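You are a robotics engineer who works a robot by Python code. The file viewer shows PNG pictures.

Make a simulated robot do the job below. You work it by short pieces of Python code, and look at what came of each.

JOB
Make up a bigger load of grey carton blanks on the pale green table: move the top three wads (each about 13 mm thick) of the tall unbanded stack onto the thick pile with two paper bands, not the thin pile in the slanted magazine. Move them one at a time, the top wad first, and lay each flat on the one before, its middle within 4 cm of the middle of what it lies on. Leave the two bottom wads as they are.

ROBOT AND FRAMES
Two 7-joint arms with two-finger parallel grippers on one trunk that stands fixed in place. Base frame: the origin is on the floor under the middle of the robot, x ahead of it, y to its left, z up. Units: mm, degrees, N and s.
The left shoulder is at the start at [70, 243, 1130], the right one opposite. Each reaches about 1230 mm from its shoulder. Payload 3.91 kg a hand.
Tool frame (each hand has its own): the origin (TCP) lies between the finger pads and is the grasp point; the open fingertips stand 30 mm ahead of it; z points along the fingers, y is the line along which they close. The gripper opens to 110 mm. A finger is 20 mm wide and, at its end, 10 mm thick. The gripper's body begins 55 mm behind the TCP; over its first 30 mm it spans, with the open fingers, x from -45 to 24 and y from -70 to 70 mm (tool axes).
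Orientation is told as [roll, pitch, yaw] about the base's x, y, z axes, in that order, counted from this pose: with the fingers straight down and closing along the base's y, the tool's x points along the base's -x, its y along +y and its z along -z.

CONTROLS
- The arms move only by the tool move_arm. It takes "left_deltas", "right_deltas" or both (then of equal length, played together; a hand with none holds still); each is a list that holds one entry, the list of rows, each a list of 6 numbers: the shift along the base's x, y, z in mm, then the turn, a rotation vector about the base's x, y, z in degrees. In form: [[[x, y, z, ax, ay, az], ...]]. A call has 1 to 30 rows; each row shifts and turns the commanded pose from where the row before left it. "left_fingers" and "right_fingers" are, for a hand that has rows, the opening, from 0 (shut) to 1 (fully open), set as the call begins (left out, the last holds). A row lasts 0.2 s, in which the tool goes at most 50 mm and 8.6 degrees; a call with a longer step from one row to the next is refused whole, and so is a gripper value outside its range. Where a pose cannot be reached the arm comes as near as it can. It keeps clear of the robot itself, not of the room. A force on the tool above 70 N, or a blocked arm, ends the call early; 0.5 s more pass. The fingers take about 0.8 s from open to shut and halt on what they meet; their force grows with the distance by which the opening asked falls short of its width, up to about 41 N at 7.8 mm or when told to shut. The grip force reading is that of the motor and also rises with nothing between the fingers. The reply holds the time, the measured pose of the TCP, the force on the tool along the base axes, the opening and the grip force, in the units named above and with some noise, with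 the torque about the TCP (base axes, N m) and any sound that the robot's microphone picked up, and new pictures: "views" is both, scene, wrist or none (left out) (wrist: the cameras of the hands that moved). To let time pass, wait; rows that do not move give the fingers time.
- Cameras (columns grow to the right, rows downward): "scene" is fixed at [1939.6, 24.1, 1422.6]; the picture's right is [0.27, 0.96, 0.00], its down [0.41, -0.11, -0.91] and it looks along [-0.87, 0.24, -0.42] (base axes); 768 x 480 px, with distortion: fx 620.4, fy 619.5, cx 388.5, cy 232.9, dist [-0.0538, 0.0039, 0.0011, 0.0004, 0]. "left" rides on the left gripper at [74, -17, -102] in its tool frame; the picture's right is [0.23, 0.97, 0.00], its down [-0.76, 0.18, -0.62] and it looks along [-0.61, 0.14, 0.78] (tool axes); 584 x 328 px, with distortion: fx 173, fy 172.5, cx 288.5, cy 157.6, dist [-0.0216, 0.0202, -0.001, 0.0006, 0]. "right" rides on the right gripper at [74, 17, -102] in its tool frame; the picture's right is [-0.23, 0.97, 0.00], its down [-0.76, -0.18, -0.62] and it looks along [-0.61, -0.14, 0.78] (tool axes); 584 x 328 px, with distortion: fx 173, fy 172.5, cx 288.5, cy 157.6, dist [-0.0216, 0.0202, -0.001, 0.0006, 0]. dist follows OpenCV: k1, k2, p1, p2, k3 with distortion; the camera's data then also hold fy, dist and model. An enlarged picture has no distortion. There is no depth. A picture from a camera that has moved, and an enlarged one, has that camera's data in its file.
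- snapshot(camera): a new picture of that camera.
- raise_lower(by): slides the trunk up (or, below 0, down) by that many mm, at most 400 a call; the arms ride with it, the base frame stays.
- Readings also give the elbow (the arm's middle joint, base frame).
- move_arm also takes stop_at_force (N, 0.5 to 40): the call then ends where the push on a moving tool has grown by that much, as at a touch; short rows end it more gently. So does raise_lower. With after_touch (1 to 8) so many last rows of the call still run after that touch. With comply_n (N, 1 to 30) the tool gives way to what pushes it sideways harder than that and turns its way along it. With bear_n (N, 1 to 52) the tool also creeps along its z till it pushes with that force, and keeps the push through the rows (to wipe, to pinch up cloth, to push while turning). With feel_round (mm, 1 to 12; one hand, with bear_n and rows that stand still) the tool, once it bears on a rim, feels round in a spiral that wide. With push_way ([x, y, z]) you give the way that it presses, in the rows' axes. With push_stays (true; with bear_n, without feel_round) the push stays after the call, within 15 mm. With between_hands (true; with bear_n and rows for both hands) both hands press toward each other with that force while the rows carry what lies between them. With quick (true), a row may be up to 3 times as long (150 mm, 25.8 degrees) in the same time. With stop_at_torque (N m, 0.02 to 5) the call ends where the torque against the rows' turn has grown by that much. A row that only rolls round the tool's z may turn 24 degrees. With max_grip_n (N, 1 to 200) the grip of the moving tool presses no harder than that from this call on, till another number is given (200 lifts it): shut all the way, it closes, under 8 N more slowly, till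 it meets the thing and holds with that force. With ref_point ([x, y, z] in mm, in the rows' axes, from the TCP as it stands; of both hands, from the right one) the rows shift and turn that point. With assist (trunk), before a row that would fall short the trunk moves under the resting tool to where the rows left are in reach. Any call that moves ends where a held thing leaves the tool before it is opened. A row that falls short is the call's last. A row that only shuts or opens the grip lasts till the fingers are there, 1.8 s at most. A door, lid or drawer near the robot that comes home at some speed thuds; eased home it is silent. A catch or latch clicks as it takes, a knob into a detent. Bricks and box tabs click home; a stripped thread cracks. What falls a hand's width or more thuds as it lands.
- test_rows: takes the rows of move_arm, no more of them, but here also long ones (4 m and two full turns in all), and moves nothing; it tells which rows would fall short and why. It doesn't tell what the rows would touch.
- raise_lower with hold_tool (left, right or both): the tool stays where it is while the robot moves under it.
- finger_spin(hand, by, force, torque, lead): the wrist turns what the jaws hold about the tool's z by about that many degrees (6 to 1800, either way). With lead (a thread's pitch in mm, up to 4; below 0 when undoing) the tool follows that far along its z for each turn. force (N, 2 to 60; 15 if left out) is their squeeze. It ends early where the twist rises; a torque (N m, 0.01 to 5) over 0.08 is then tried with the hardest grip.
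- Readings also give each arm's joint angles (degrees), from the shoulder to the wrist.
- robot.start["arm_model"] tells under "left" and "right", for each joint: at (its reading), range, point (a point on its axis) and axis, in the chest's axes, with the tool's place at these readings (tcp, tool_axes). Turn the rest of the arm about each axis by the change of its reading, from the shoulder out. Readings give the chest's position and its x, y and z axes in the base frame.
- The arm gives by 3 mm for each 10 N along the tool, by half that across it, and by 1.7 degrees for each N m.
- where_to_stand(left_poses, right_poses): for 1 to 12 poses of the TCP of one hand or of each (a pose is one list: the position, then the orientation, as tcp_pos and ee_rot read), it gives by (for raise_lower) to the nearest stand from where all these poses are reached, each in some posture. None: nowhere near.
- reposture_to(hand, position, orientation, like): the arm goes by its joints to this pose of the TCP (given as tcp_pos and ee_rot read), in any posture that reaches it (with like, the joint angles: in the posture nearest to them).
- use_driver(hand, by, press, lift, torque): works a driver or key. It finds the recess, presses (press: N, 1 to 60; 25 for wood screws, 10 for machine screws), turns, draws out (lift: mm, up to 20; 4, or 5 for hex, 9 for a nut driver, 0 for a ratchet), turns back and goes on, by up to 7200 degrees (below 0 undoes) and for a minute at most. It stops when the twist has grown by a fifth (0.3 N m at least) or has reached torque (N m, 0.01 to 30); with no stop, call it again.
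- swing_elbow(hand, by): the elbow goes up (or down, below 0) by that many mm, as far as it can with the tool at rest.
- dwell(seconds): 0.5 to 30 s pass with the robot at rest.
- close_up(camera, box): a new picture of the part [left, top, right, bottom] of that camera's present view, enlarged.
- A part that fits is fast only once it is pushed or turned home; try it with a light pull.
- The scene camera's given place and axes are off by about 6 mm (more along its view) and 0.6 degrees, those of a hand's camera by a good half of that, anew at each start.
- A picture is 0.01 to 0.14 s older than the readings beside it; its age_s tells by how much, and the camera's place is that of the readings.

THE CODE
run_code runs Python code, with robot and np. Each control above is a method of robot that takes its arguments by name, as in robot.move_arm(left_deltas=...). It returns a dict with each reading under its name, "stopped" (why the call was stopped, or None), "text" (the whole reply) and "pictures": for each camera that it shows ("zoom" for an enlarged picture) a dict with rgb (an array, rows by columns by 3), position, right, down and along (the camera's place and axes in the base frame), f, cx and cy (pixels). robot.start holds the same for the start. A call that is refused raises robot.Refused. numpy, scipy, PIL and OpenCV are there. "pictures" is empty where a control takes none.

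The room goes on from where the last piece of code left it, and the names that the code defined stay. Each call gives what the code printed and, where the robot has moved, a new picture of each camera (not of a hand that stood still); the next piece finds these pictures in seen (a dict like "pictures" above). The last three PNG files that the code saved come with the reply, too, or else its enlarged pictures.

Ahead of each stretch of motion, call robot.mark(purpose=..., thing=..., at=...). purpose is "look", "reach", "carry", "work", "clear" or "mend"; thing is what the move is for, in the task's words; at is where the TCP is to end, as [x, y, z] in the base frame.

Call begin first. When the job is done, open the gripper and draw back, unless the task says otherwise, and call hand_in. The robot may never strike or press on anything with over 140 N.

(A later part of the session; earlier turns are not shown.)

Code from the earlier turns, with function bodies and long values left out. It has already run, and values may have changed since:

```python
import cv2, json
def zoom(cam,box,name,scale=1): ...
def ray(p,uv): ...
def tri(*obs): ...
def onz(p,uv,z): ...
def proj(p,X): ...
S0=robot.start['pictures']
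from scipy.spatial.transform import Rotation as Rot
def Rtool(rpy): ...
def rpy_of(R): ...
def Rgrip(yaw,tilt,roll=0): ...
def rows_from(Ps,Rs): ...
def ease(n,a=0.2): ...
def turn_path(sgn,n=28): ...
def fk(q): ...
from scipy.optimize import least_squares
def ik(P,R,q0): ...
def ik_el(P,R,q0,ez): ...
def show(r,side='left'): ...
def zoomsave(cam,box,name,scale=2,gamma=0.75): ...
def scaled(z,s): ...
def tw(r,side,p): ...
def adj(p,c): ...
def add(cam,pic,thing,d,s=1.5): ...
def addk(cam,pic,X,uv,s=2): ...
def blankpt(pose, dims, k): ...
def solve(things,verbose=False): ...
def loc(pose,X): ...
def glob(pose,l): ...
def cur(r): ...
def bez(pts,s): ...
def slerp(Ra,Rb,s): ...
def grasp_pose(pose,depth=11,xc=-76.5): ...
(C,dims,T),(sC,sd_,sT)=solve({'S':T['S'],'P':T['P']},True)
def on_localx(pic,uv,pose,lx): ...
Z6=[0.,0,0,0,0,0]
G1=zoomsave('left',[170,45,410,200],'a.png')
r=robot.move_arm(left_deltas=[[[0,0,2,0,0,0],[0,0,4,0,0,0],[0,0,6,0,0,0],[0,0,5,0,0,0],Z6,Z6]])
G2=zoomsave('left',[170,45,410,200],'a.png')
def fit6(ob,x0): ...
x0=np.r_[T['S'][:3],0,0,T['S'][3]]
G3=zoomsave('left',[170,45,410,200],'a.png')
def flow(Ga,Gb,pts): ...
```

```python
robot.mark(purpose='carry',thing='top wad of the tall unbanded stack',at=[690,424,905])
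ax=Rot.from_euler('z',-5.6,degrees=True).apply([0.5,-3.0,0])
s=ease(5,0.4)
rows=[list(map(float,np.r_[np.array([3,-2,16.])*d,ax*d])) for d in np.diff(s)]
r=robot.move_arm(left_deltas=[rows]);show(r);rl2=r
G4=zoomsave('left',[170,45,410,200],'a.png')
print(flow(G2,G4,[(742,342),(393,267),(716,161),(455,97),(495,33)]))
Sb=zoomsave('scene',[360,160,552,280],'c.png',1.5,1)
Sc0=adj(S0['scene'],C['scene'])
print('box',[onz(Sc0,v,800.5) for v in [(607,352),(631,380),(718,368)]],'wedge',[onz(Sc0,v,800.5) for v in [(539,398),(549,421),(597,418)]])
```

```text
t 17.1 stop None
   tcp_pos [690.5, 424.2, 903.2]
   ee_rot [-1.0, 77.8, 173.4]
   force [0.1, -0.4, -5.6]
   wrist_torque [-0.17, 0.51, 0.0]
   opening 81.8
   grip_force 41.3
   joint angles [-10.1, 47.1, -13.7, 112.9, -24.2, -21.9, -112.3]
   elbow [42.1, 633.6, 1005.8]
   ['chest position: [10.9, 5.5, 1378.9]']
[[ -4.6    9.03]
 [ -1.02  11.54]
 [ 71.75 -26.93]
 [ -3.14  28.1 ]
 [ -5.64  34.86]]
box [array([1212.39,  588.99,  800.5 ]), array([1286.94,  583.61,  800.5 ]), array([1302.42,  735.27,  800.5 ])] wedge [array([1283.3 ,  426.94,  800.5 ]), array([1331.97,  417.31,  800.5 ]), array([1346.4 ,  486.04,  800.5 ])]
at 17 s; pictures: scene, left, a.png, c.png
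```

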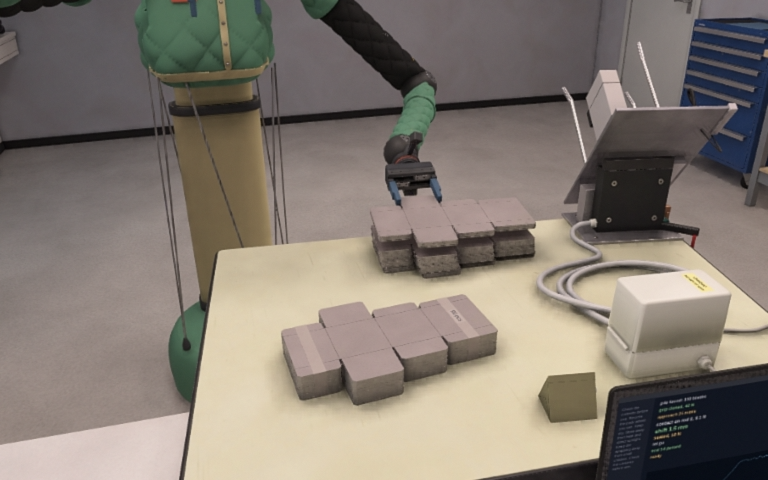

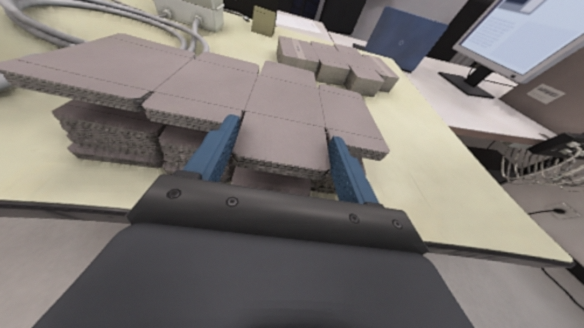

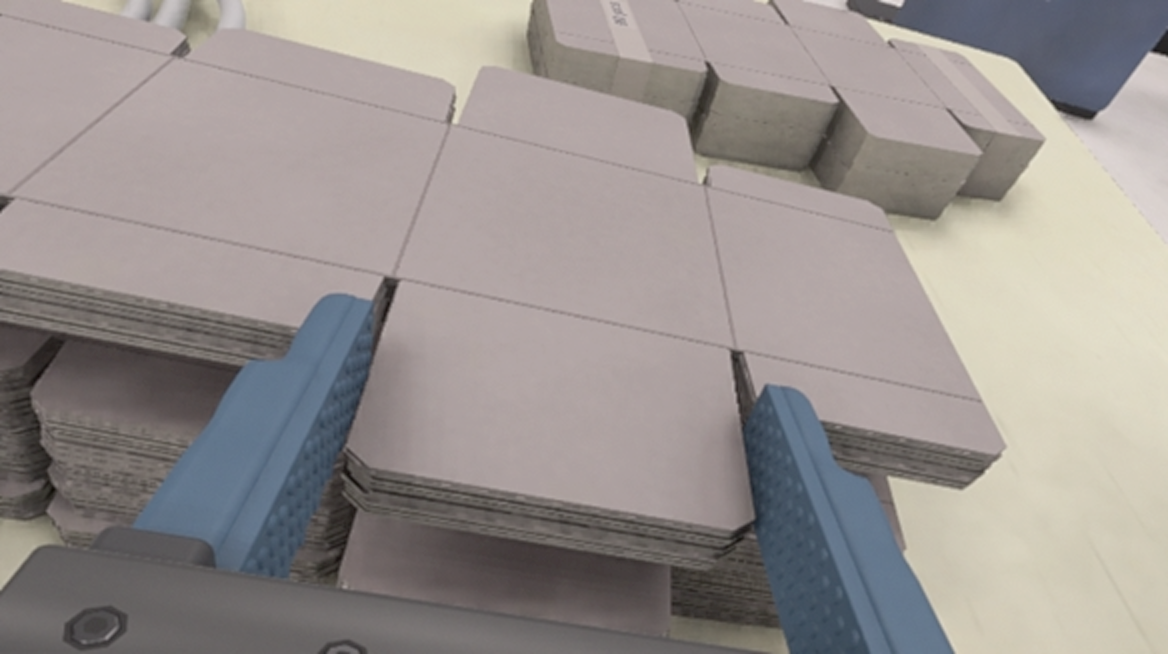

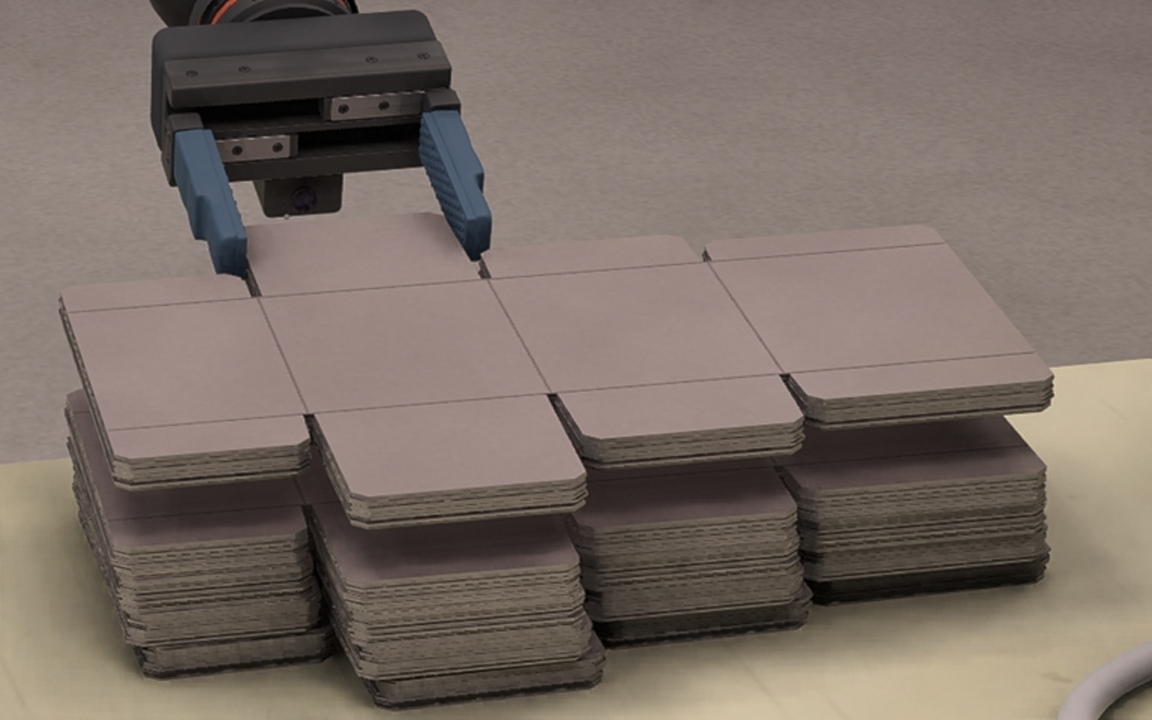

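```python
fp=[(737,351),(391,279),(452,125),(487,68),(357,459),(728,533)]
G5=zoomsave('left',[170,45,410,200],'a.png')
print(flow(G4,G5,fp))
r=robot.dwell(seconds=0.5);show(r)
G6=zoomsave('left',[170,45,410,200],'a.png')
print(flow(G5,G6,fp))
print(fit6([('left',G4,{'A0':(983,401),'A1':(737,351),'A2':(391,279),'A3':(5,198),'B0':(893,232),'B1':(707,185),'B2':(452,125),'B3':(180,56)})],x0))
```

```text
[[ 0.02  0.08]
 [-0.01  0.08]
 [-0.01  0.07]
 [ 0.35  0.21]
 [-0.03  0.03]
 [ 0.05  0.04]]
t 17.6 stop None
   tcp_pos [690.5, 424.1, 903.0]
   ee_rot [-0.9, 77.8, 173.4]
   force [-0.4, 0.2, -4.4]
   wrist_torque [-0.16, 0.49, 0.0]
   opening 81.8
   grip_force 40.7
   joint angles [-10.1, 47.1, -13.7, 112.9, -24.2, -21.9, -112.3]
   elbow [42.1, 633.6, 1005.8]
   ['left_mean force: [-0.15, 0.25, -4.99]', 'right_mean force: [0.02, -0.55, 0.31]', 'chest position: [10.9, 5.5, 1378.9]']
[[-1.48  3.53]
 [-0.37  4.12]
 [-1.07  9.65]
 [-0.65 11.93]
 [-0.34 -0.15]
 [ 0.82 -0.45]]
(array([797.15, 466.7 , 888.28,  -0.38,   3.42,  -5.85]), np.float64(1.3490776295755864))
at 18 s; pictures: scene, a.png
```

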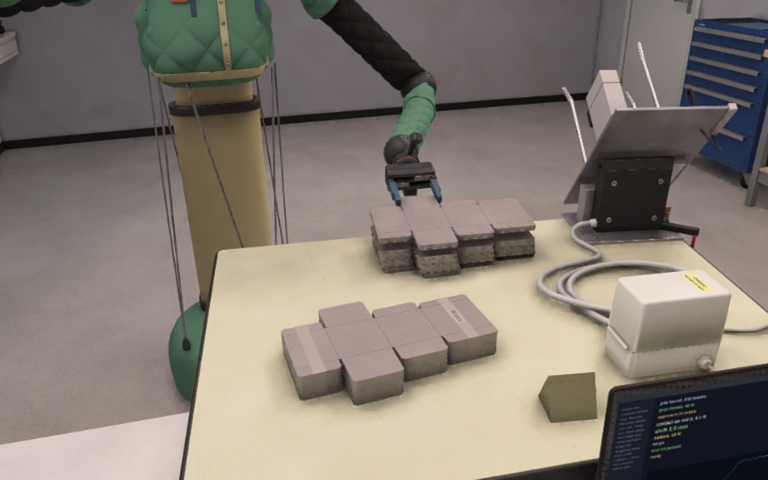

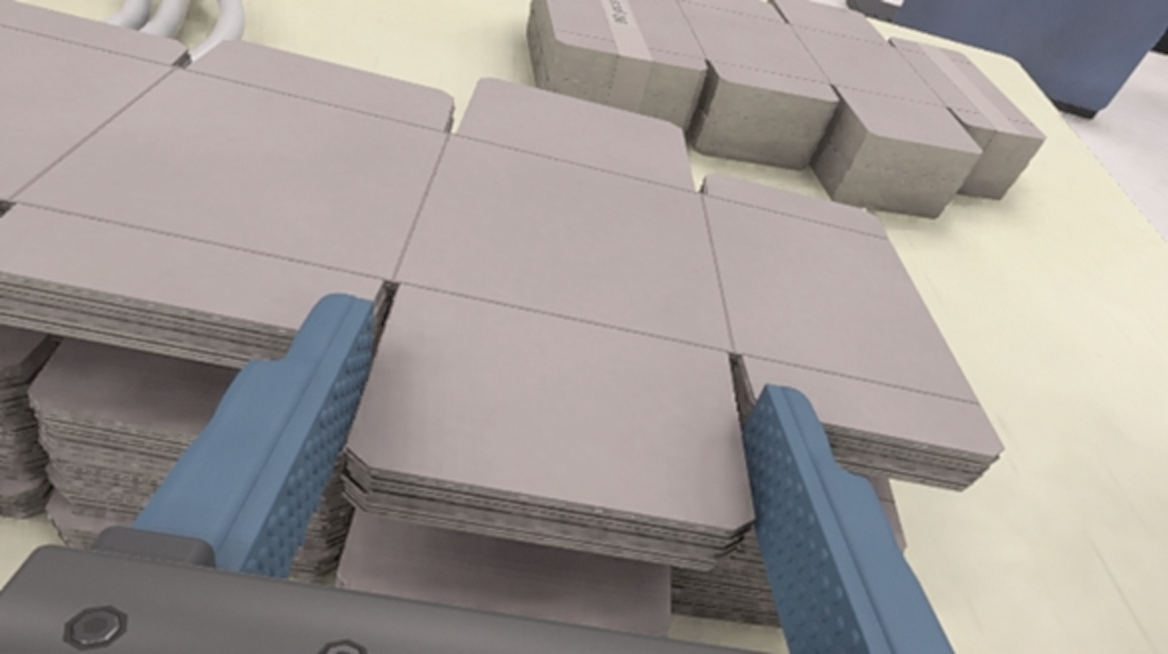

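```python
Pa,Ra=cur(r)
Pt=np.array([686.5,426,873.5]);Rt=Rgrip(-5.5,7.5)
s=np.array([0,0.25,0.65,0.9,1.0])
rows=rows_from([Pa+(Pt-Pa)*t for t in s],slerp(Ra,Rt,s))
robot.mark(purpose='mend',thing='top wad of the tall unbanded stack',at=list(map(float,Pt)))
r=robot.move_arm(left_deltas=[rows]);show(r)
G7=zoomsave('left',[170,45,410,200],'a.png')
Sb=zoomsave('scene',[360,160,552,280],'c.png',1.5,1)
```

```text
t 18.6 stop None
   tcp_pos [686.7, 423.9, 875.4]
   ee_rot [-2.9, 83.4, 171.8]
   force [1.2, -0.2, -2.1]
   wrist_torque [-0.12, -0.11, -0.11]
   opening 81.7
   grip_force 40.9
   joint angles [-13.0, 36.8, -6.9, 108.7, -34.2, -12.0, -112.1]
   elbow [7.9, 561.5, 943.3]
   ['chest position: [10.4, 4.6, 1378.9]']
at 19 s; pictures: scene, left, a.png, c.png
```

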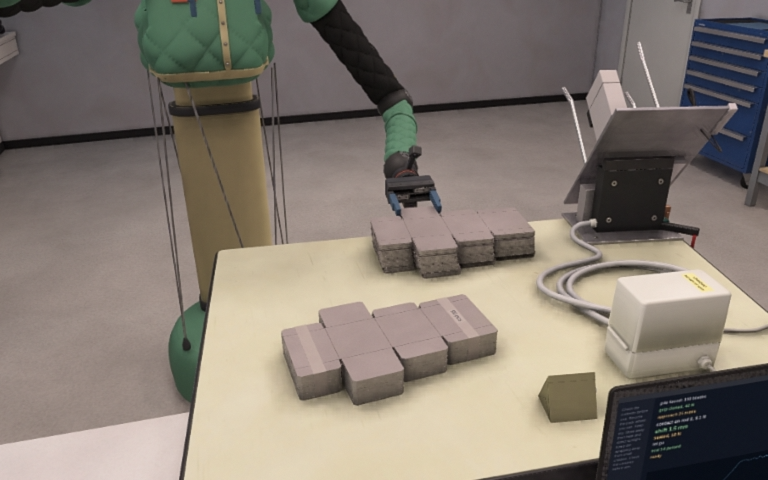

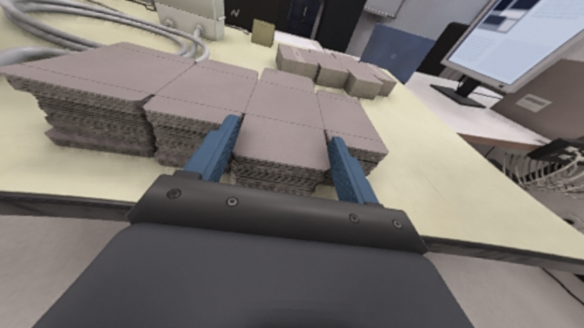

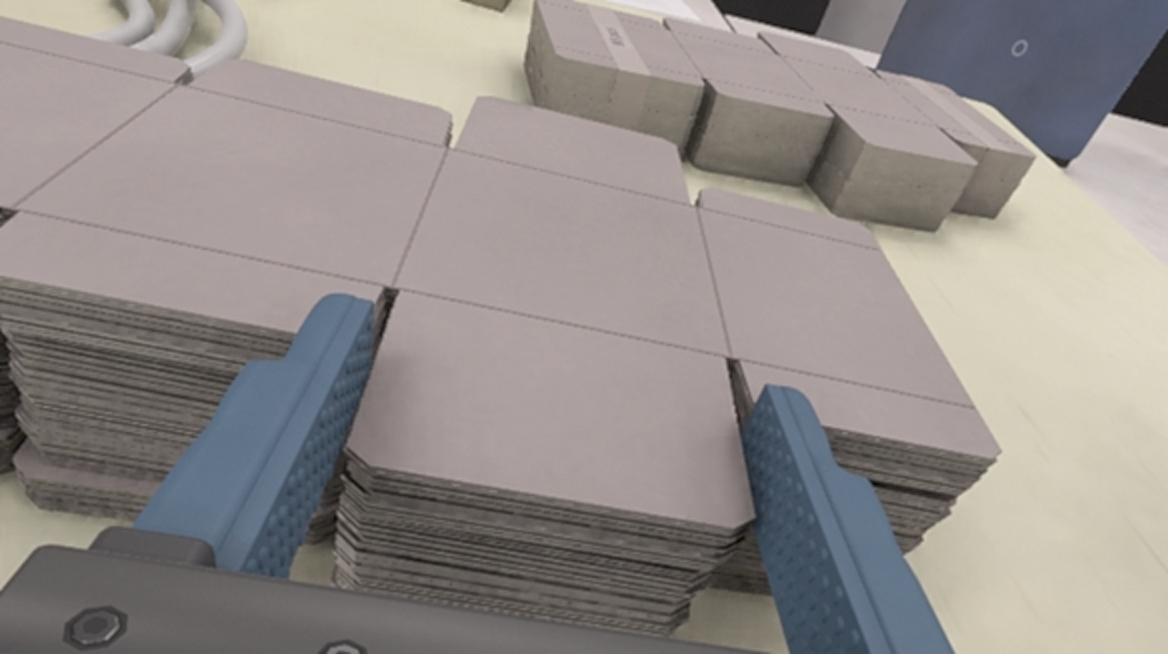

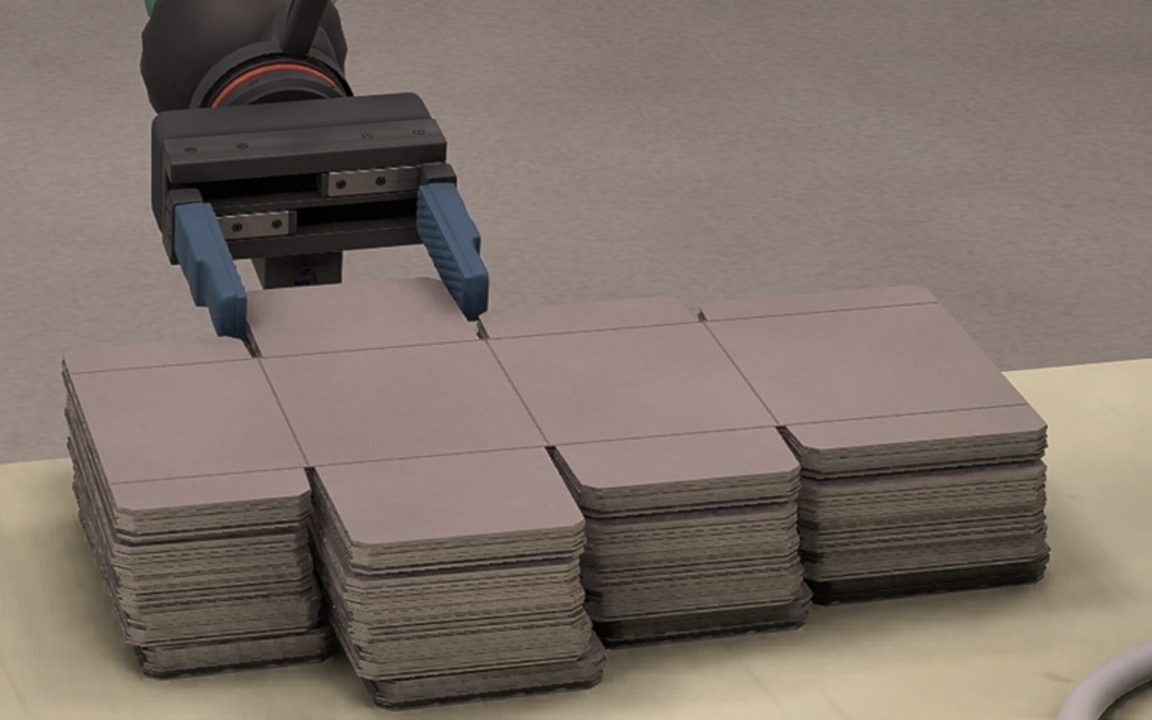

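```python
print(fit6([('left',G7,{'A0':(975,409),'A1':(731,358),'A2':(393,289),'A3':(10,209),'B0':(877,249),'B1':(699,206),'B2':(448,149),'B3':(186,83)})],x0))
Pa,Ra=cur(r)
print('tilt',np.degrees(np.arcsin(-Ra[2,2])),'yaw',np.degrees(np.arctan2(Ra[1,2],Ra[0,2])),'roll',np.degrees(np.arcsin(Ra[2,1])))
CP=np.array(r['chest position']);CA=np.array(r['chest axes']).T
qn=np.array(r['left_joint angles']);print(fk(qn)[0],Pa)
TH=12.7
def hold_pose(pose,tilt,depth,xc=-76.0):
    R=Rgrip(pose[3],tilt)
    return glob(pose,(xc,-53.4,-depth))-R@np.array([-10,0,30.]),R
def carry_path(Pa,Ra,Pb,Rb,ztop,n=15):
    s=ease(n,0.33)
    pts=[Pa,np.r_[Pa[:2],ztop],np.r_[Pa[:2]+(Pb-Pa)[:2]*0.08,ztop],np.r_[(Pa[:2]+Pb[:2])/2,ztop+5],np.r_[Pb[:2]+(Pa-Pb)[:2]*0.08,ztop],np.r_[Pb[:2],ztop],Pb]
    Ps=bez(pts,s)
    ta=np.degrees(np.arcsin(-Ra[2,2]));tb=np.degrees(np.arcsin(-Rb[2,2]))
    ya=np.degrees(np.arctan2(Ra[1,2],Ra[0,2]));yb=np.degrees(np.arctan2(Rb[1,2],Rb[0,2]))
    Rs=[]
    for i,P in enumerate(Ps):
        h=np.linalg.norm((P-Pa)[:2])/np.linalg.norm((Pb-Pa)[:2]);t=i/n
        Rs.append(Rgrip(ya+(yb-ya)*h,ta+(tb-ta)*t))
    Rs[-1]=Rb
    return Ps,Rs
Pg,Rg=hold_pose(T['S'],9,11)
tgt=T['P']+[0,0,TH,0]
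Pp,Rp=hold_pose(tgt,3,7.5-1.5)
print(Pg,Pp)
for ez in (None,1020,1080):
    q=ik(Pg,Rg,qn) if ez is None else ik_el(Pg,Rg,qn,ez)
    print('ez',ez)
    for P,R in zip(*carry_path(Pg,Rg,Pp,Rp,912)):
        q=ik(P,R,q);pts=fk(q)[2]
        print(P.round(0),q.round(0),pts[3].round(0),pts[5].round(0))
```

```text
(array([794.07, 467.89, 866.28,  -0.11,   0.7 ,  -5.56]), np.float64(1.9961969249396134))
tilt 6.591510246015147 yaw -5.280686158297147 roll -0.3331773150016821
[681.57 425.22 882.33] [686.7 423.9 875.4]
[685.24 425.13 867.71] [1009.84  181.46  862.83]
ez None
[685. 425. 868.] [ -12.   39.  -10.  108.  -32.  -14. -112.] [ 21. 581. 959.] [499. 443. 897.]
[685. 425. 872.] [ -12.   39.  -10.  108.  -32.  -14. -112.] [ 21. 581. 959.] [498. 443. 901.]
[688. 423. 885.] [ -11.   40.  -10.  109.  -31.  -15. -112.] [ 25. 586. 963.] [501. 441. 912.]
[703. 412. 898.] [  -9.   40.  -12.  109.  -30.  -17. -112.] [ 42. 587. 962.] [515. 428. 924.]
[727. 394. 905.] [  -5.   39.  -14.  108.  -30.  -20. -113.] [ 69. 577. 953.] [539. 407. 930.]
[760. 369. 909.] [  -0.   37.  -17.  106.  -30.  -22. -115.] [104. 558. 940.] [571. 380. 932.]
[795. 343. 911.] [   4.   34.  -20.  103.  -30.  -24. -116.] [140. 532. 926.] [607. 349. 933.]
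[831. 316. 912.] [   8.   30.  -21.  100.  -31.  -25. -118.] [176. 501. 915.] [642. 319. 933.]
[867. 289. 912.] [  12.   26.  -23.   95.  -33.  -26. -118.] [210. 466. 906.] [678. 289. 931.]
[902. 262. 911.] [  16.   22.  -23.   91.  -36.  -26. -118.] [243. 428. 900.] [713. 258. 929.]
[938. 235. 908.] [  19.   17.  -23.   85.  -40.  -26. -118.] [275. 387. 899.] [749. 228. 925.]
[970. 211. 904.] [  22.   12.  -22.   80.  -45.  -24. -116.] [303. 347. 901.] [781. 200. 919.]
[994. 193. 895.] [  24.    9.  -20.   74.  -51.  -22. -113.] [323. 312. 904.] [805. 180. 909.]
[1007.  183.  880.] [  25.    6.  -18.   70.  -59.  -20. -109.] [332. 286. 906.] [818. 168. 893.]
[1010.  182.  867.] [  25.    4.  -16.   68.  -65.  -18. -104.] [332. 273. 906.] [821. 166. 879.]
[1010.  181.  863.] [  25.    4.  -15.   67.  -69.  -17. -101.] [332. 268. 905.] [821. 166. 873.]
ez 1020
[685. 425. 868.] [ -8.  50. -22. 108. -51. -22. -83.] [  58.  648. 1020.] [499. 443. 897.]
[685. 425. 872.] [ -8.  50. -21. 108. -51. -22. -83.] [  58.  648. 1020.] [498. 443. 901.]
[688. 423. 885.] [ -7.  51. -22. 109. -50. -23. -84.] [  63.  654. 1026.] [501. 440. 912.]
[703. 412. 898.] [ -4.  51. -24. 109. -47. -25. -86.] [  81.  654. 1027.] [515. 428. 924.]
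[727. 394. 905.] [  0.  50. -27. 108. -44. -27. -89.] [ 107.  644. 1017.] [539. 407. 930.]
[760. 369. 909.] [  6.  47. -31. 106. -42. -29. -92.] [ 141.  625. 1002.] [571. 380. 932.]
[795. 343. 911.] [ 10.  43. -33. 103. -40. -31. -95.] [176. 600. 986.] [607. 349. 933.]
[831. 316. 912.] [ 15.  39. -35. 100. -40. -32. -98.] [211. 570. 971.] [642. 319. 933.]
[867. 289. 912.] [ 19.  35. -37.  95. -40. -33. -99.] [244. 538. 959.] [678. 289. 931.]
[902. 262. 911.] [  22.   31.  -37.   91.  -41.  -34. -100.] [277. 503. 951.] [713. 258. 929.]
[938. 235. 908.] [  25.   27.  -38.   85.  -44.  -34. -100.] [309. 465. 946.] [749. 228. 925.]
[970. 211. 904.] [ 28.  22. -38.  80. -47. -33. -98.] [336. 429. 945.] [781. 200. 919.]
[994. 193. 895.] [ 30.  19. -38.  74. -51. -32. -96.] [356. 398. 945.] [805. 180. 909.]
[1007.  183.  880.] [ 31.  17. -38.  70. -56. -32. -92.] [367. 378. 945.] [818. 168. 893.]
[1010.  182.  867.] [ 31.  16. -38.  68. -60. -31. -88.] [368. 370. 944.] [821. 166. 879.]
[1010.  181.  863.] [ 31.  16. -38.  67. -62. -31. -86.] [368. 368. 943.] [821. 166. 873.]
ez 1080
[685. 425. 868.] [  1.  59. -36. 108. -57. -31. -69.] [ 105.  693. 1080.] [499. 443. 897.]
[685. 425. 872.] [  1.  59. -36. 108. -57. -31. -69.] [ 105.  694. 1081.] [498. 443. 901.]
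[688. 423. 885.] [  1.  59. -36. 109. -55. -32. -70.] [ 108.  697. 1086.] [501. 440. 912.]
[703. 412. 898.] [  4.  59. -38. 109. -52. -32. -73.] [ 121.  693. 1082.] [515. 428. 924.]
[727. 394. 905.] [  8.  56. -39. 108. -49. -33. -77.] [ 143.  680. 1067.] [539. 407. 930.]
[760. 369. 909.] [ 12.  53. -42. 106. -45. -35. -82.] [ 172.  659. 1047.] [571. 380. 932.]
[795. 343. 911.] [ 17.  49. -44. 103. -43. -36. -86.] [ 205.  633. 1027.] [607. 349. 933.]
[831. 316. 912.] [ 20.  44. -45. 100. -42. -37. -88.] [ 237.  603. 1010.] [642. 319. 933.]
[867. 289. 912.] [ 24.  40. -46.  95. -42. -38. -90.] [270. 571. 997.] [678. 289. 931.]
[902. 262. 911.] [ 27.  36. -47.  91. -42. -38. -91.] [301. 537. 986.] [713. 258. 929.]
[938. 235. 908.] [ 30.  31. -47.  85. -44. -38. -91.] [332. 499. 979.] [749. 228. 925.]
[970. 211. 904.] [ 32.  27. -48.  80. -46. -38. -91.] [359. 463. 976.] [781. 200. 919.]
[994. 193. 895.] [ 34.  23. -48.  74. -49. -37. -88.] [378. 432. 975.] [805. 180. 909.]
[1007.  183.  880.] [ 35.  21. -48.  70. -53. -37. -85.] [388. 412. 973.] [818. 168. 893.]
[1010.  182.  867.] [ 35.  20. -48.  68. -56. -36. -82.] [390. 403. 971.] [821. 166. 879.]
[1010.  181.  863.] [ 35.  20. -48.  67. -58. -36. -81.] [389. 401. 970.] [821. 166. 873.]
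at 19 s; pictures: none, as the robot has not moved
```

```python
def tyr(R): return np.array([np.degrees(np.arcsin(-R[2,2])),np.degrees(np.arctan2(R[1,2],R[0,2])),np.degrees(np.arcsin(R[2,1]))])
Pa,Ra=cur(r)
s=np.array([0,0.25,0.7,1.0])
rows=rows_from([Pa+(Pg-Pa)*t for t in s],slerp(Ra,Rg,s))
robot.mark(purpose='mend',thing='top wad of the tall unbanded stack',at=list(map(float,Pg)))
r=robot.move_arm(left_deltas=[rows],left_fingers=0.86);show(r);r3=r
print(tyr(cur(r)[1]))
G8=zoomsave('left',[170,45,410,200],'a.png')
Sb=zoomsave('scene',[365,170,493,270],'c.png',1.5,1)
```

```text
t 19.6 stop None
   tcp_pos [685.6, 427.0, 868.2]
   ee_rot [1.9, 80.4, 176.5]
   force [0.2, 0.9, 0.5]
   wrist_torque [0.02, 0.0, 0.0]
   opening 94.8
   grip_force 0.1
   joint angles [-12.3, 40.3, -9.8, 108.8, -31.1, -15.0, -111.3]
   elbow [17.4, 589.2, 964.6]
   ['chest position: [10.1, 4.7, 1378.9]']
[ 9.59 -5.43  0.32]
at 20 s; pictures: scene, left, a.png, c.png
```

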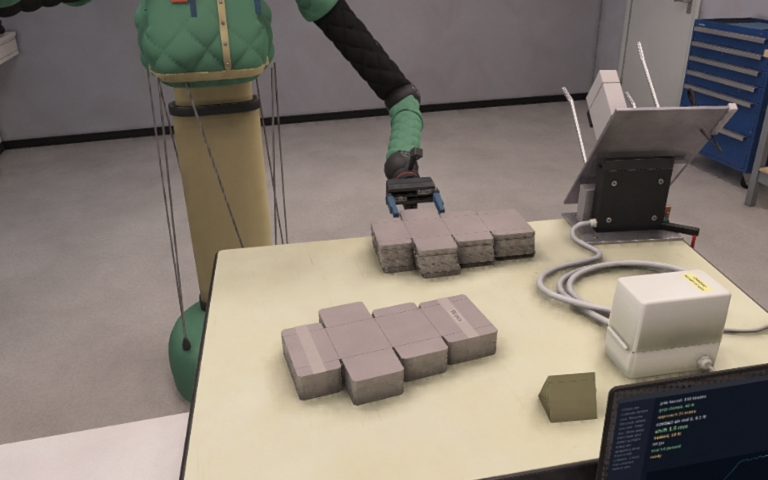

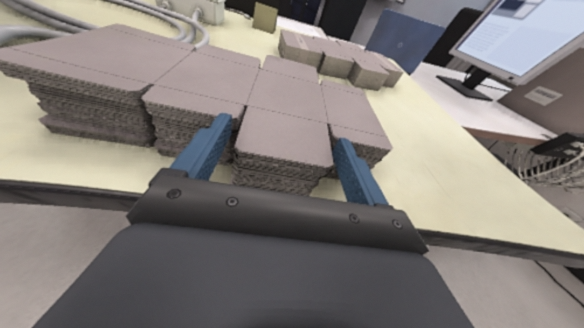

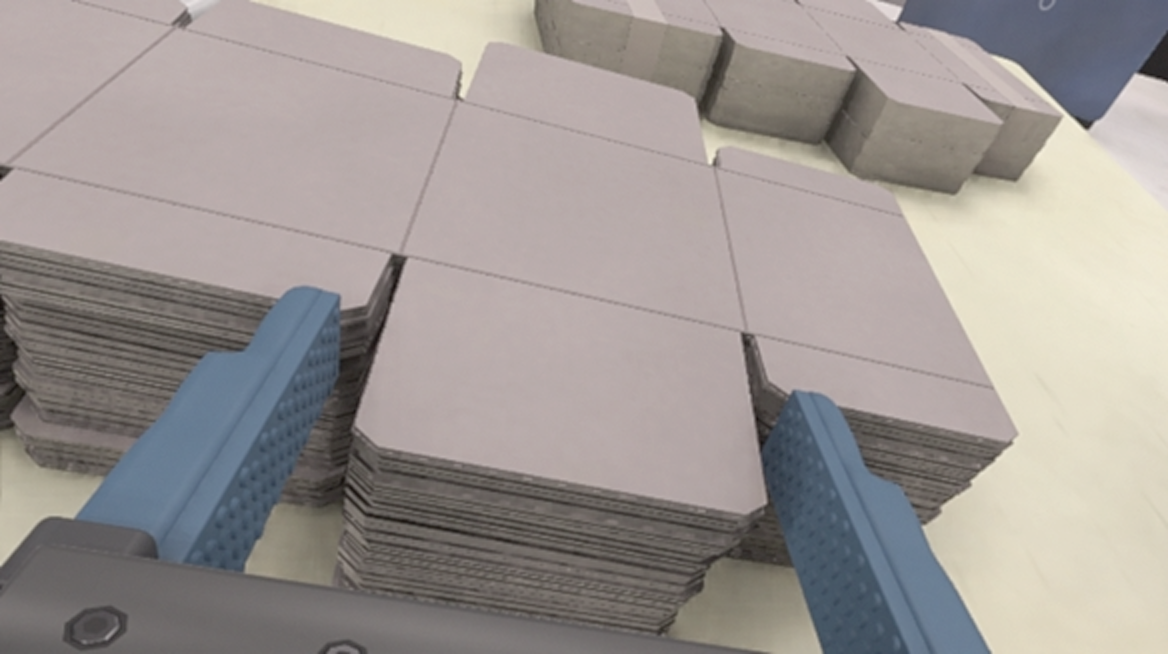

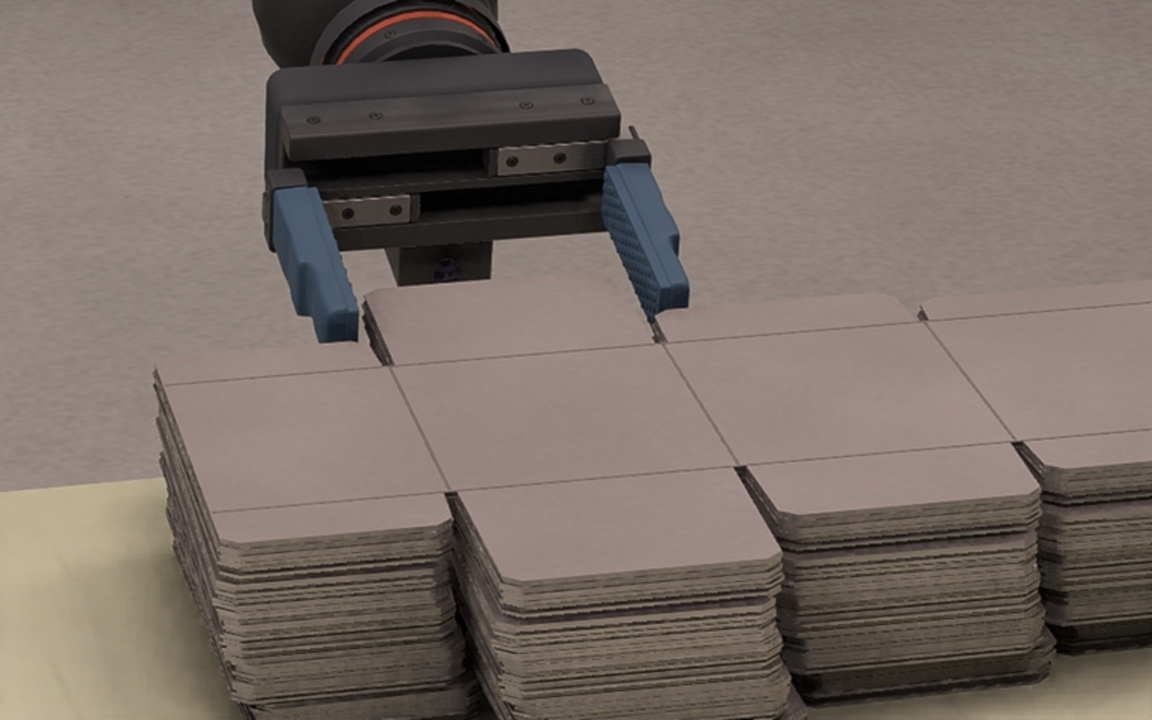

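```python
w,e=fit6([('left',G8,{'A0':(992,387),'A1':(748,333),'A2':(399,255),'A3':(4,167),'B0':(903,216),'B1':(717,167),'B2':(458,100),'B3':(179,26)})],x0)
print(w,e)
def corners(w,r,op=41):
    Rw=Rot.from_euler('xyz',w[3:],degrees=True)
    return [Rw.inv().apply(tw(r,'left',p)-w[:3]) for p in [(-10,-op,30),(-10,op,30),(-10,-op,0),(-10,op,0)]]
print(corners(w,r3))
robot.mark(purpose='reach',thing='top wad of the tall unbanded stack',at=[685.5,425.5,868])
r=robot.move_arm(left_deltas=[[[0,-1.5,0,0,0,0],Z6,Z6]],left_fingers=0.0);show(r);rg1=r
G9=zoomsave('left',[170,45,410,200],'a.png')
Sb2=zoomsave('scene',[365,170,493,270],'c.png',1.5,1)
print(flow(Sb,Sb2,[(450,492),(740,467),(520,582),(520,622),(775,595),(520,650),(230,580)]))
```

```text
[793.8  468.38 862.82  -0.13  -0.2   -5.53] 1.128246979711229
[array([-75.94, -10.6 ,  -9.47]), array([-75.71, -92.6 ,  -9.2 ]), array([-105.5 ,  -10.66,   -4.37]), array([-105.27,  -92.66,   -4.1 ])]
t 20.3 stop None
   tcp_pos [685.9, 427.5, 868.6]
   ee_rot [0.9, 79.9, 175.5]
   force [1.2, 1.5, 1.3]
   wrist_torque [-0.59, 0.38, 0.04]
   opening 81.6
   grip_force 40.7
   joint angles [-12.3, 40.3, -9.9, 109.0, -28.9, -15.4, -113.6]
   elbow [19.6, 589.0, 963.8]
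   ['left_mean force: [1.26, 1.92, 2.82]', 'right_mean force: [-0.29, 0.56, 0.12]', 'chest position: [11.0, 4.4, 1380.9]']
[[ 1.31 -0.16]
 [ 1.31 -0.07]
 [ 1.16 -0.23]
 [ 0.58 -0.16]
 [ 0.5   0.08]
 [ 0.11 -0.04]
 [ 0.41 -0.19]]
at 20 s; pictures: scene, left, a.png, c.png
```

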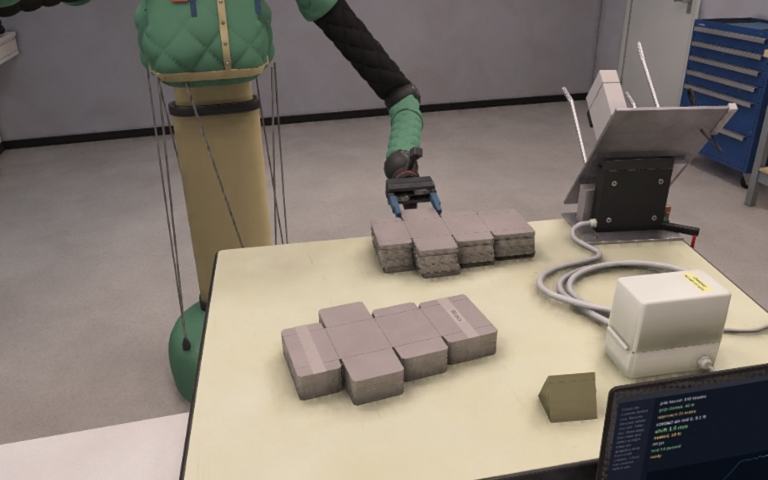

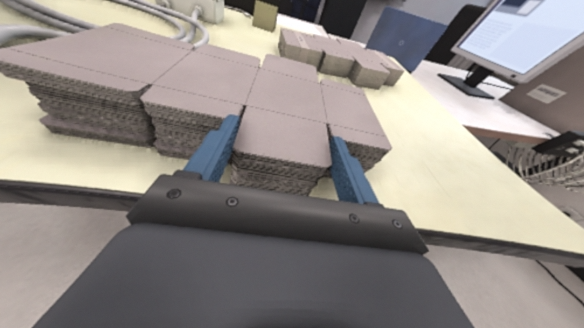

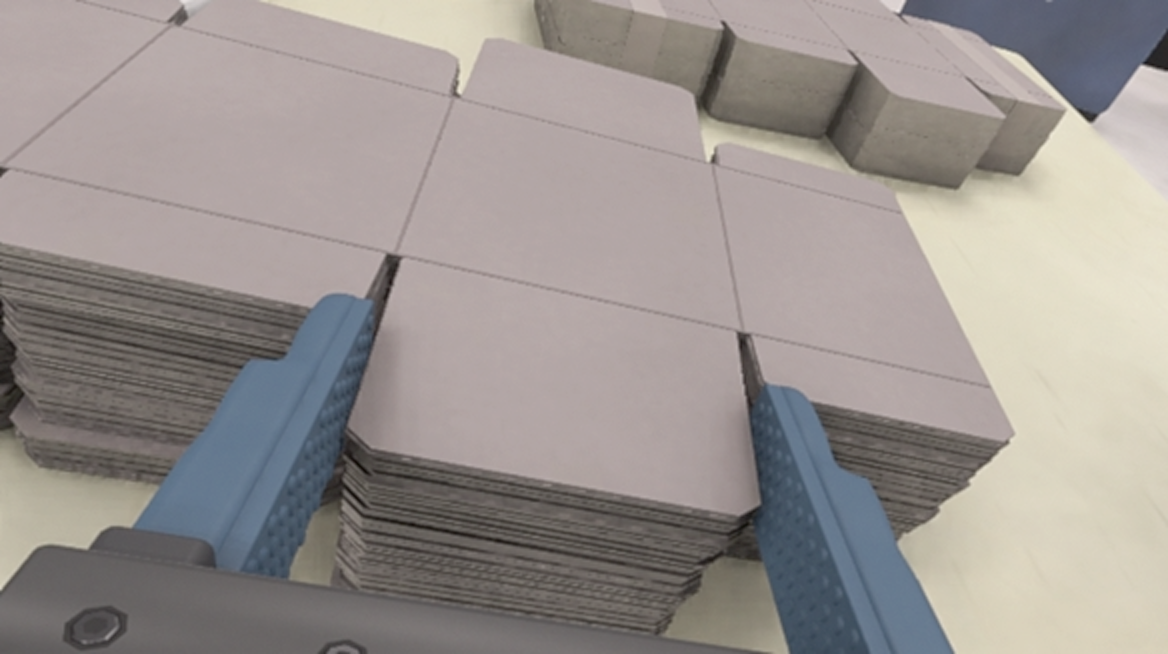

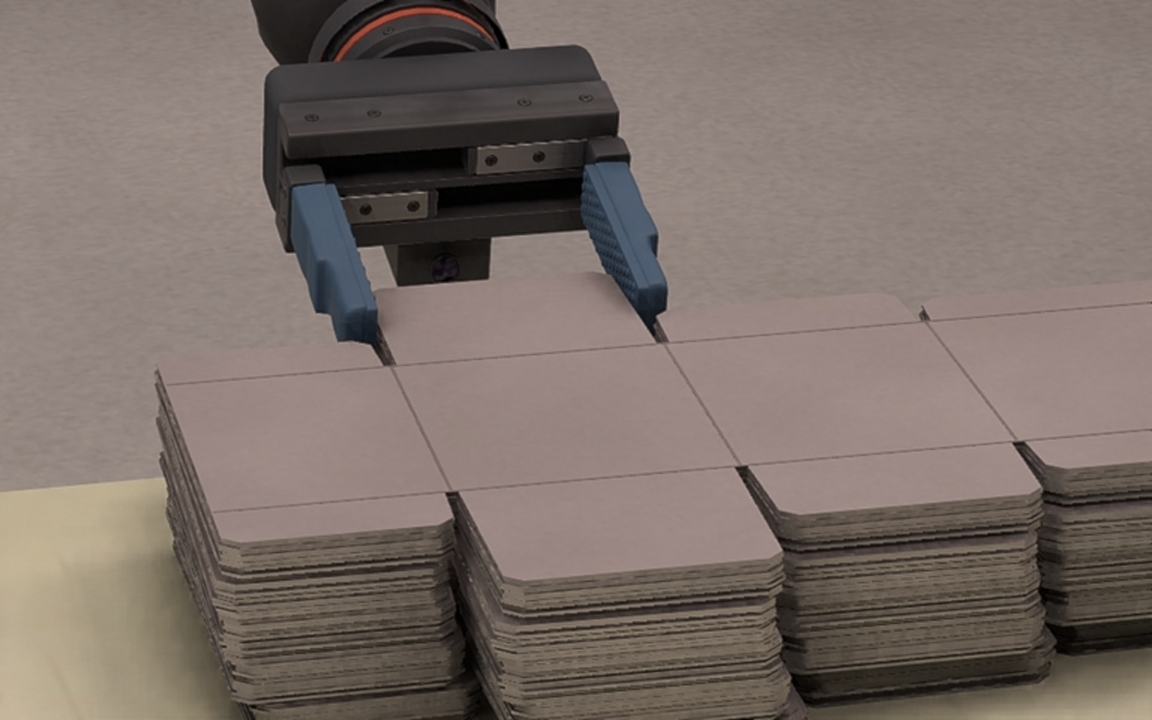

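```python
def place_target(r,wpose,dest,ztcp,tilt):
    Pa,Ra=cur(r)
    l=loc(wpose,Pa);dy=tyr(Ra)[1]-wpose[3]
    P=glob(dest,(l[0],l[1],0));P[2]=ztcp
    return P,Rgrip(dest[3]+dy,tilt)
Pa,Ra=cur(r)
W1=np.array([793.8,468.7,863.3,-5.53])
Pp,Rp=place_target(r,W1,T['P'],865,4.0)
Ps,Rs=carry_path(Pa,Ra,Pp,Rp,912,15)
rows=rows_from(Ps,Rs)
print(Pp,tyr(Ra),tyr(Rp),np.linalg.norm(np.array(rows)[:,:3],axis=1).max())
t=robot.test_rows(left_deltas=[rows])['text'];print(t)
if 'every row is in reach' in t:
    robot.mark(purpose='carry',thing='top wad, onto the thick pile with two paper bands',at=list(map(float,Pp)))
    r=robot.move_arm(left_deltas=[rows]);show(r);print(tyr(cur(r)[1]))
    H1=zoomsave('left',[170,45,410,200],'a.png')
    Sp=zoomsave('scene',[265,255,513,420],'c.png',1.5,1)
```

```text
[1011.68  183.61  865.  ] [10.1  -5.41  0.16] [4.   4.67 0.  ] 44.52842788244219
every row is in reach
t 22.9 stop stopped in row 11 (left hand): the held thing left the tool; the commanded pose is now the measured one
   tcp_pos [910.1, 259.2, 908.8]
   ee_rot [2.0, 84.0, -176.6]
   force [0.7, 0.0, -0.1]
   wrist_torque [-0.01, -0.03, -0.03]
   opening 0.0
   grip_force 31.8
   joint angles [16.4, 21.8, -23.8, 91.0, -36.0, -27.3, -118.0]
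   elbow [245.2, 428.7, 902.7]
   ['chest position: [12.0, 3.2, 1379.0]']
[6.   1.39 0.21]
at 23 s; pictures: scene, left, a.png, c.png
```

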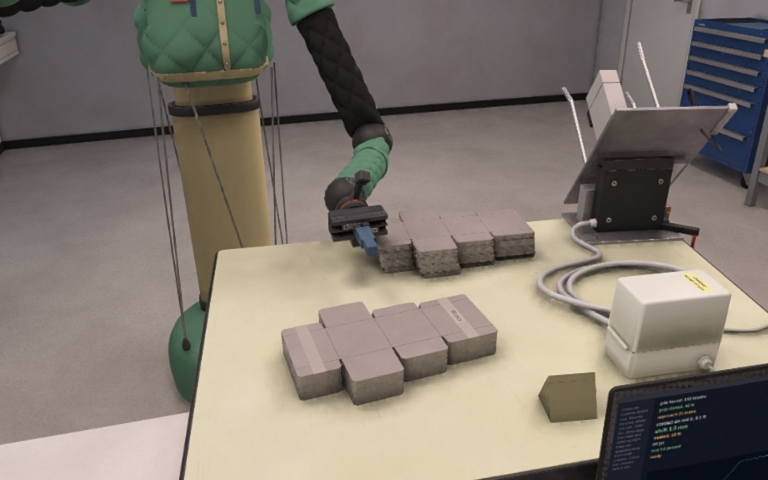

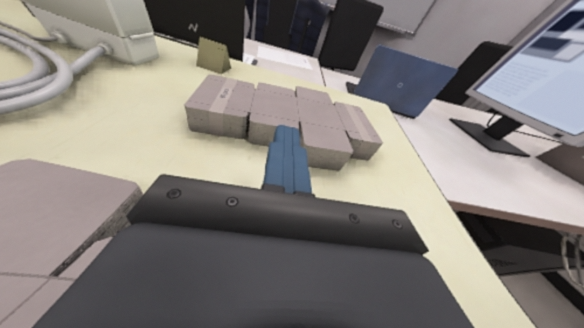

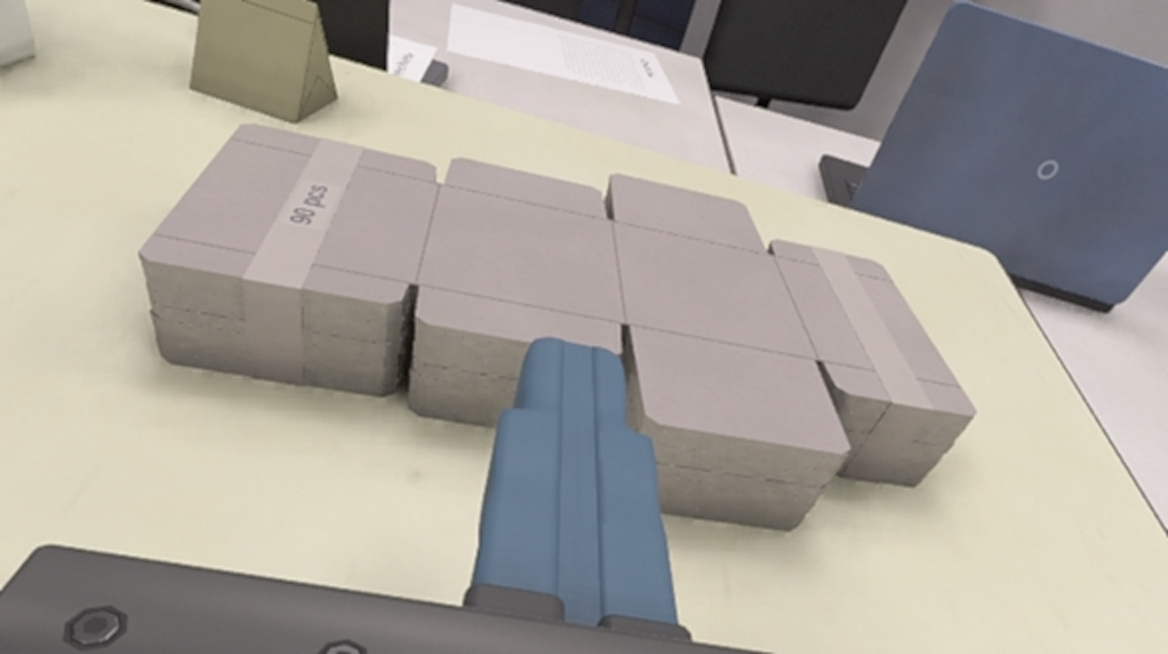

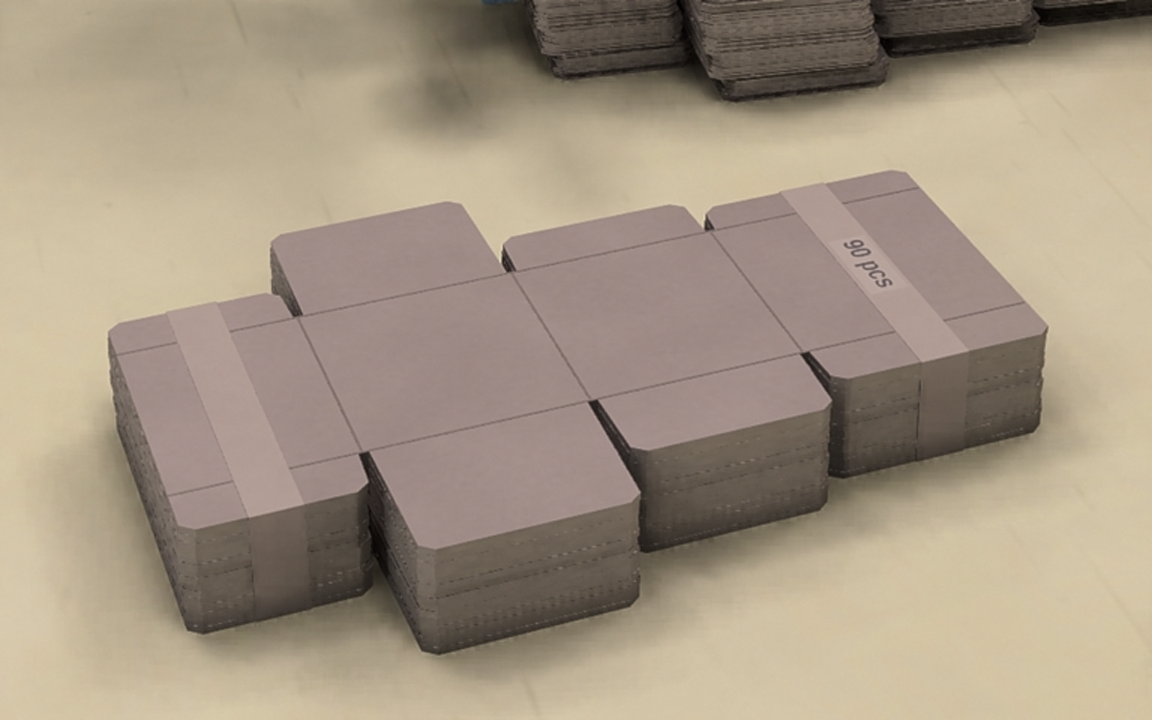

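```python
print(r['text'])
Sb3=zoomsave('scene',[365,170,493,270],'a.png',1.5,1)
Sb4=zoomsave('scene',[360,185,552,305],'c.png',1.5,1)
print(flow(Sb2,Sb3,[(450,492),(740,467),(520,582),(520,622),(775,595),(520,650),(230,580),(1016,443),(925,321)]))
Rr=zoomsave('right',[350,15,540,122],'b.png')
```

```text
time_s: 22.9
left_tcp_pos: [910.1, 259.2, 908.8]
left_ee_rot: [2.0, 84.0, -176.6]
left_force: [0.7, 0.0, -0.1]
left_wrist_torque: [-0.01, -0.03, -0.03]
left_opening: 0.0
left_grip_force: 31.8
left_joint angles: [16.4, 21.8, -23.8, 91.0, -36.0, -27.3, -118.0]
left_elbow: [245.2, 428.7, 902.7]
right_tcp_pos: [636.5, 53.3, 1332.5]
right_ee_rot: [-0.2, 0.0, -0.2]
right_force: [-0.6, 0.6, 0.6]
right_wrist_torque: [-0.01, -0.01, 0.01]
right_opening: 110.0
right_grip_force: 0.1
right_joint angles: [87.1, 22.8, -69.8, 111.9, -85.8, 108.7, -90.8]
right_elbow: [579.4, -419.7, 1367.4]
left joints allow a turn about the tool's z of: [140.0, -140.0]
trunk travel left (down, up): [-825.0, 115.0]
chest position: [12.0, 3.2, 1379.0]
chest axes: [[1.0, -0.001, -0.0082], [0.001, 1.0, -0.0021], [0.0082, 0.0021, 1.0]]
stopped in row 11 (left hand): the held thing left the tool; the commanded pose is now the measured one
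[[  -6.05    5.62]
 [  -5.58    5.14]
 [  -5.53    6.15]
 [  12.36   11.21]
 [  -1.03   -1.46]
 [  -1.45    6.78]
 [-198.9  -191.21]
 [  -5.06    4.75]
 [  -5.79    4.29]]
at 23 s; pictures: a.png, c.png, b.png
```

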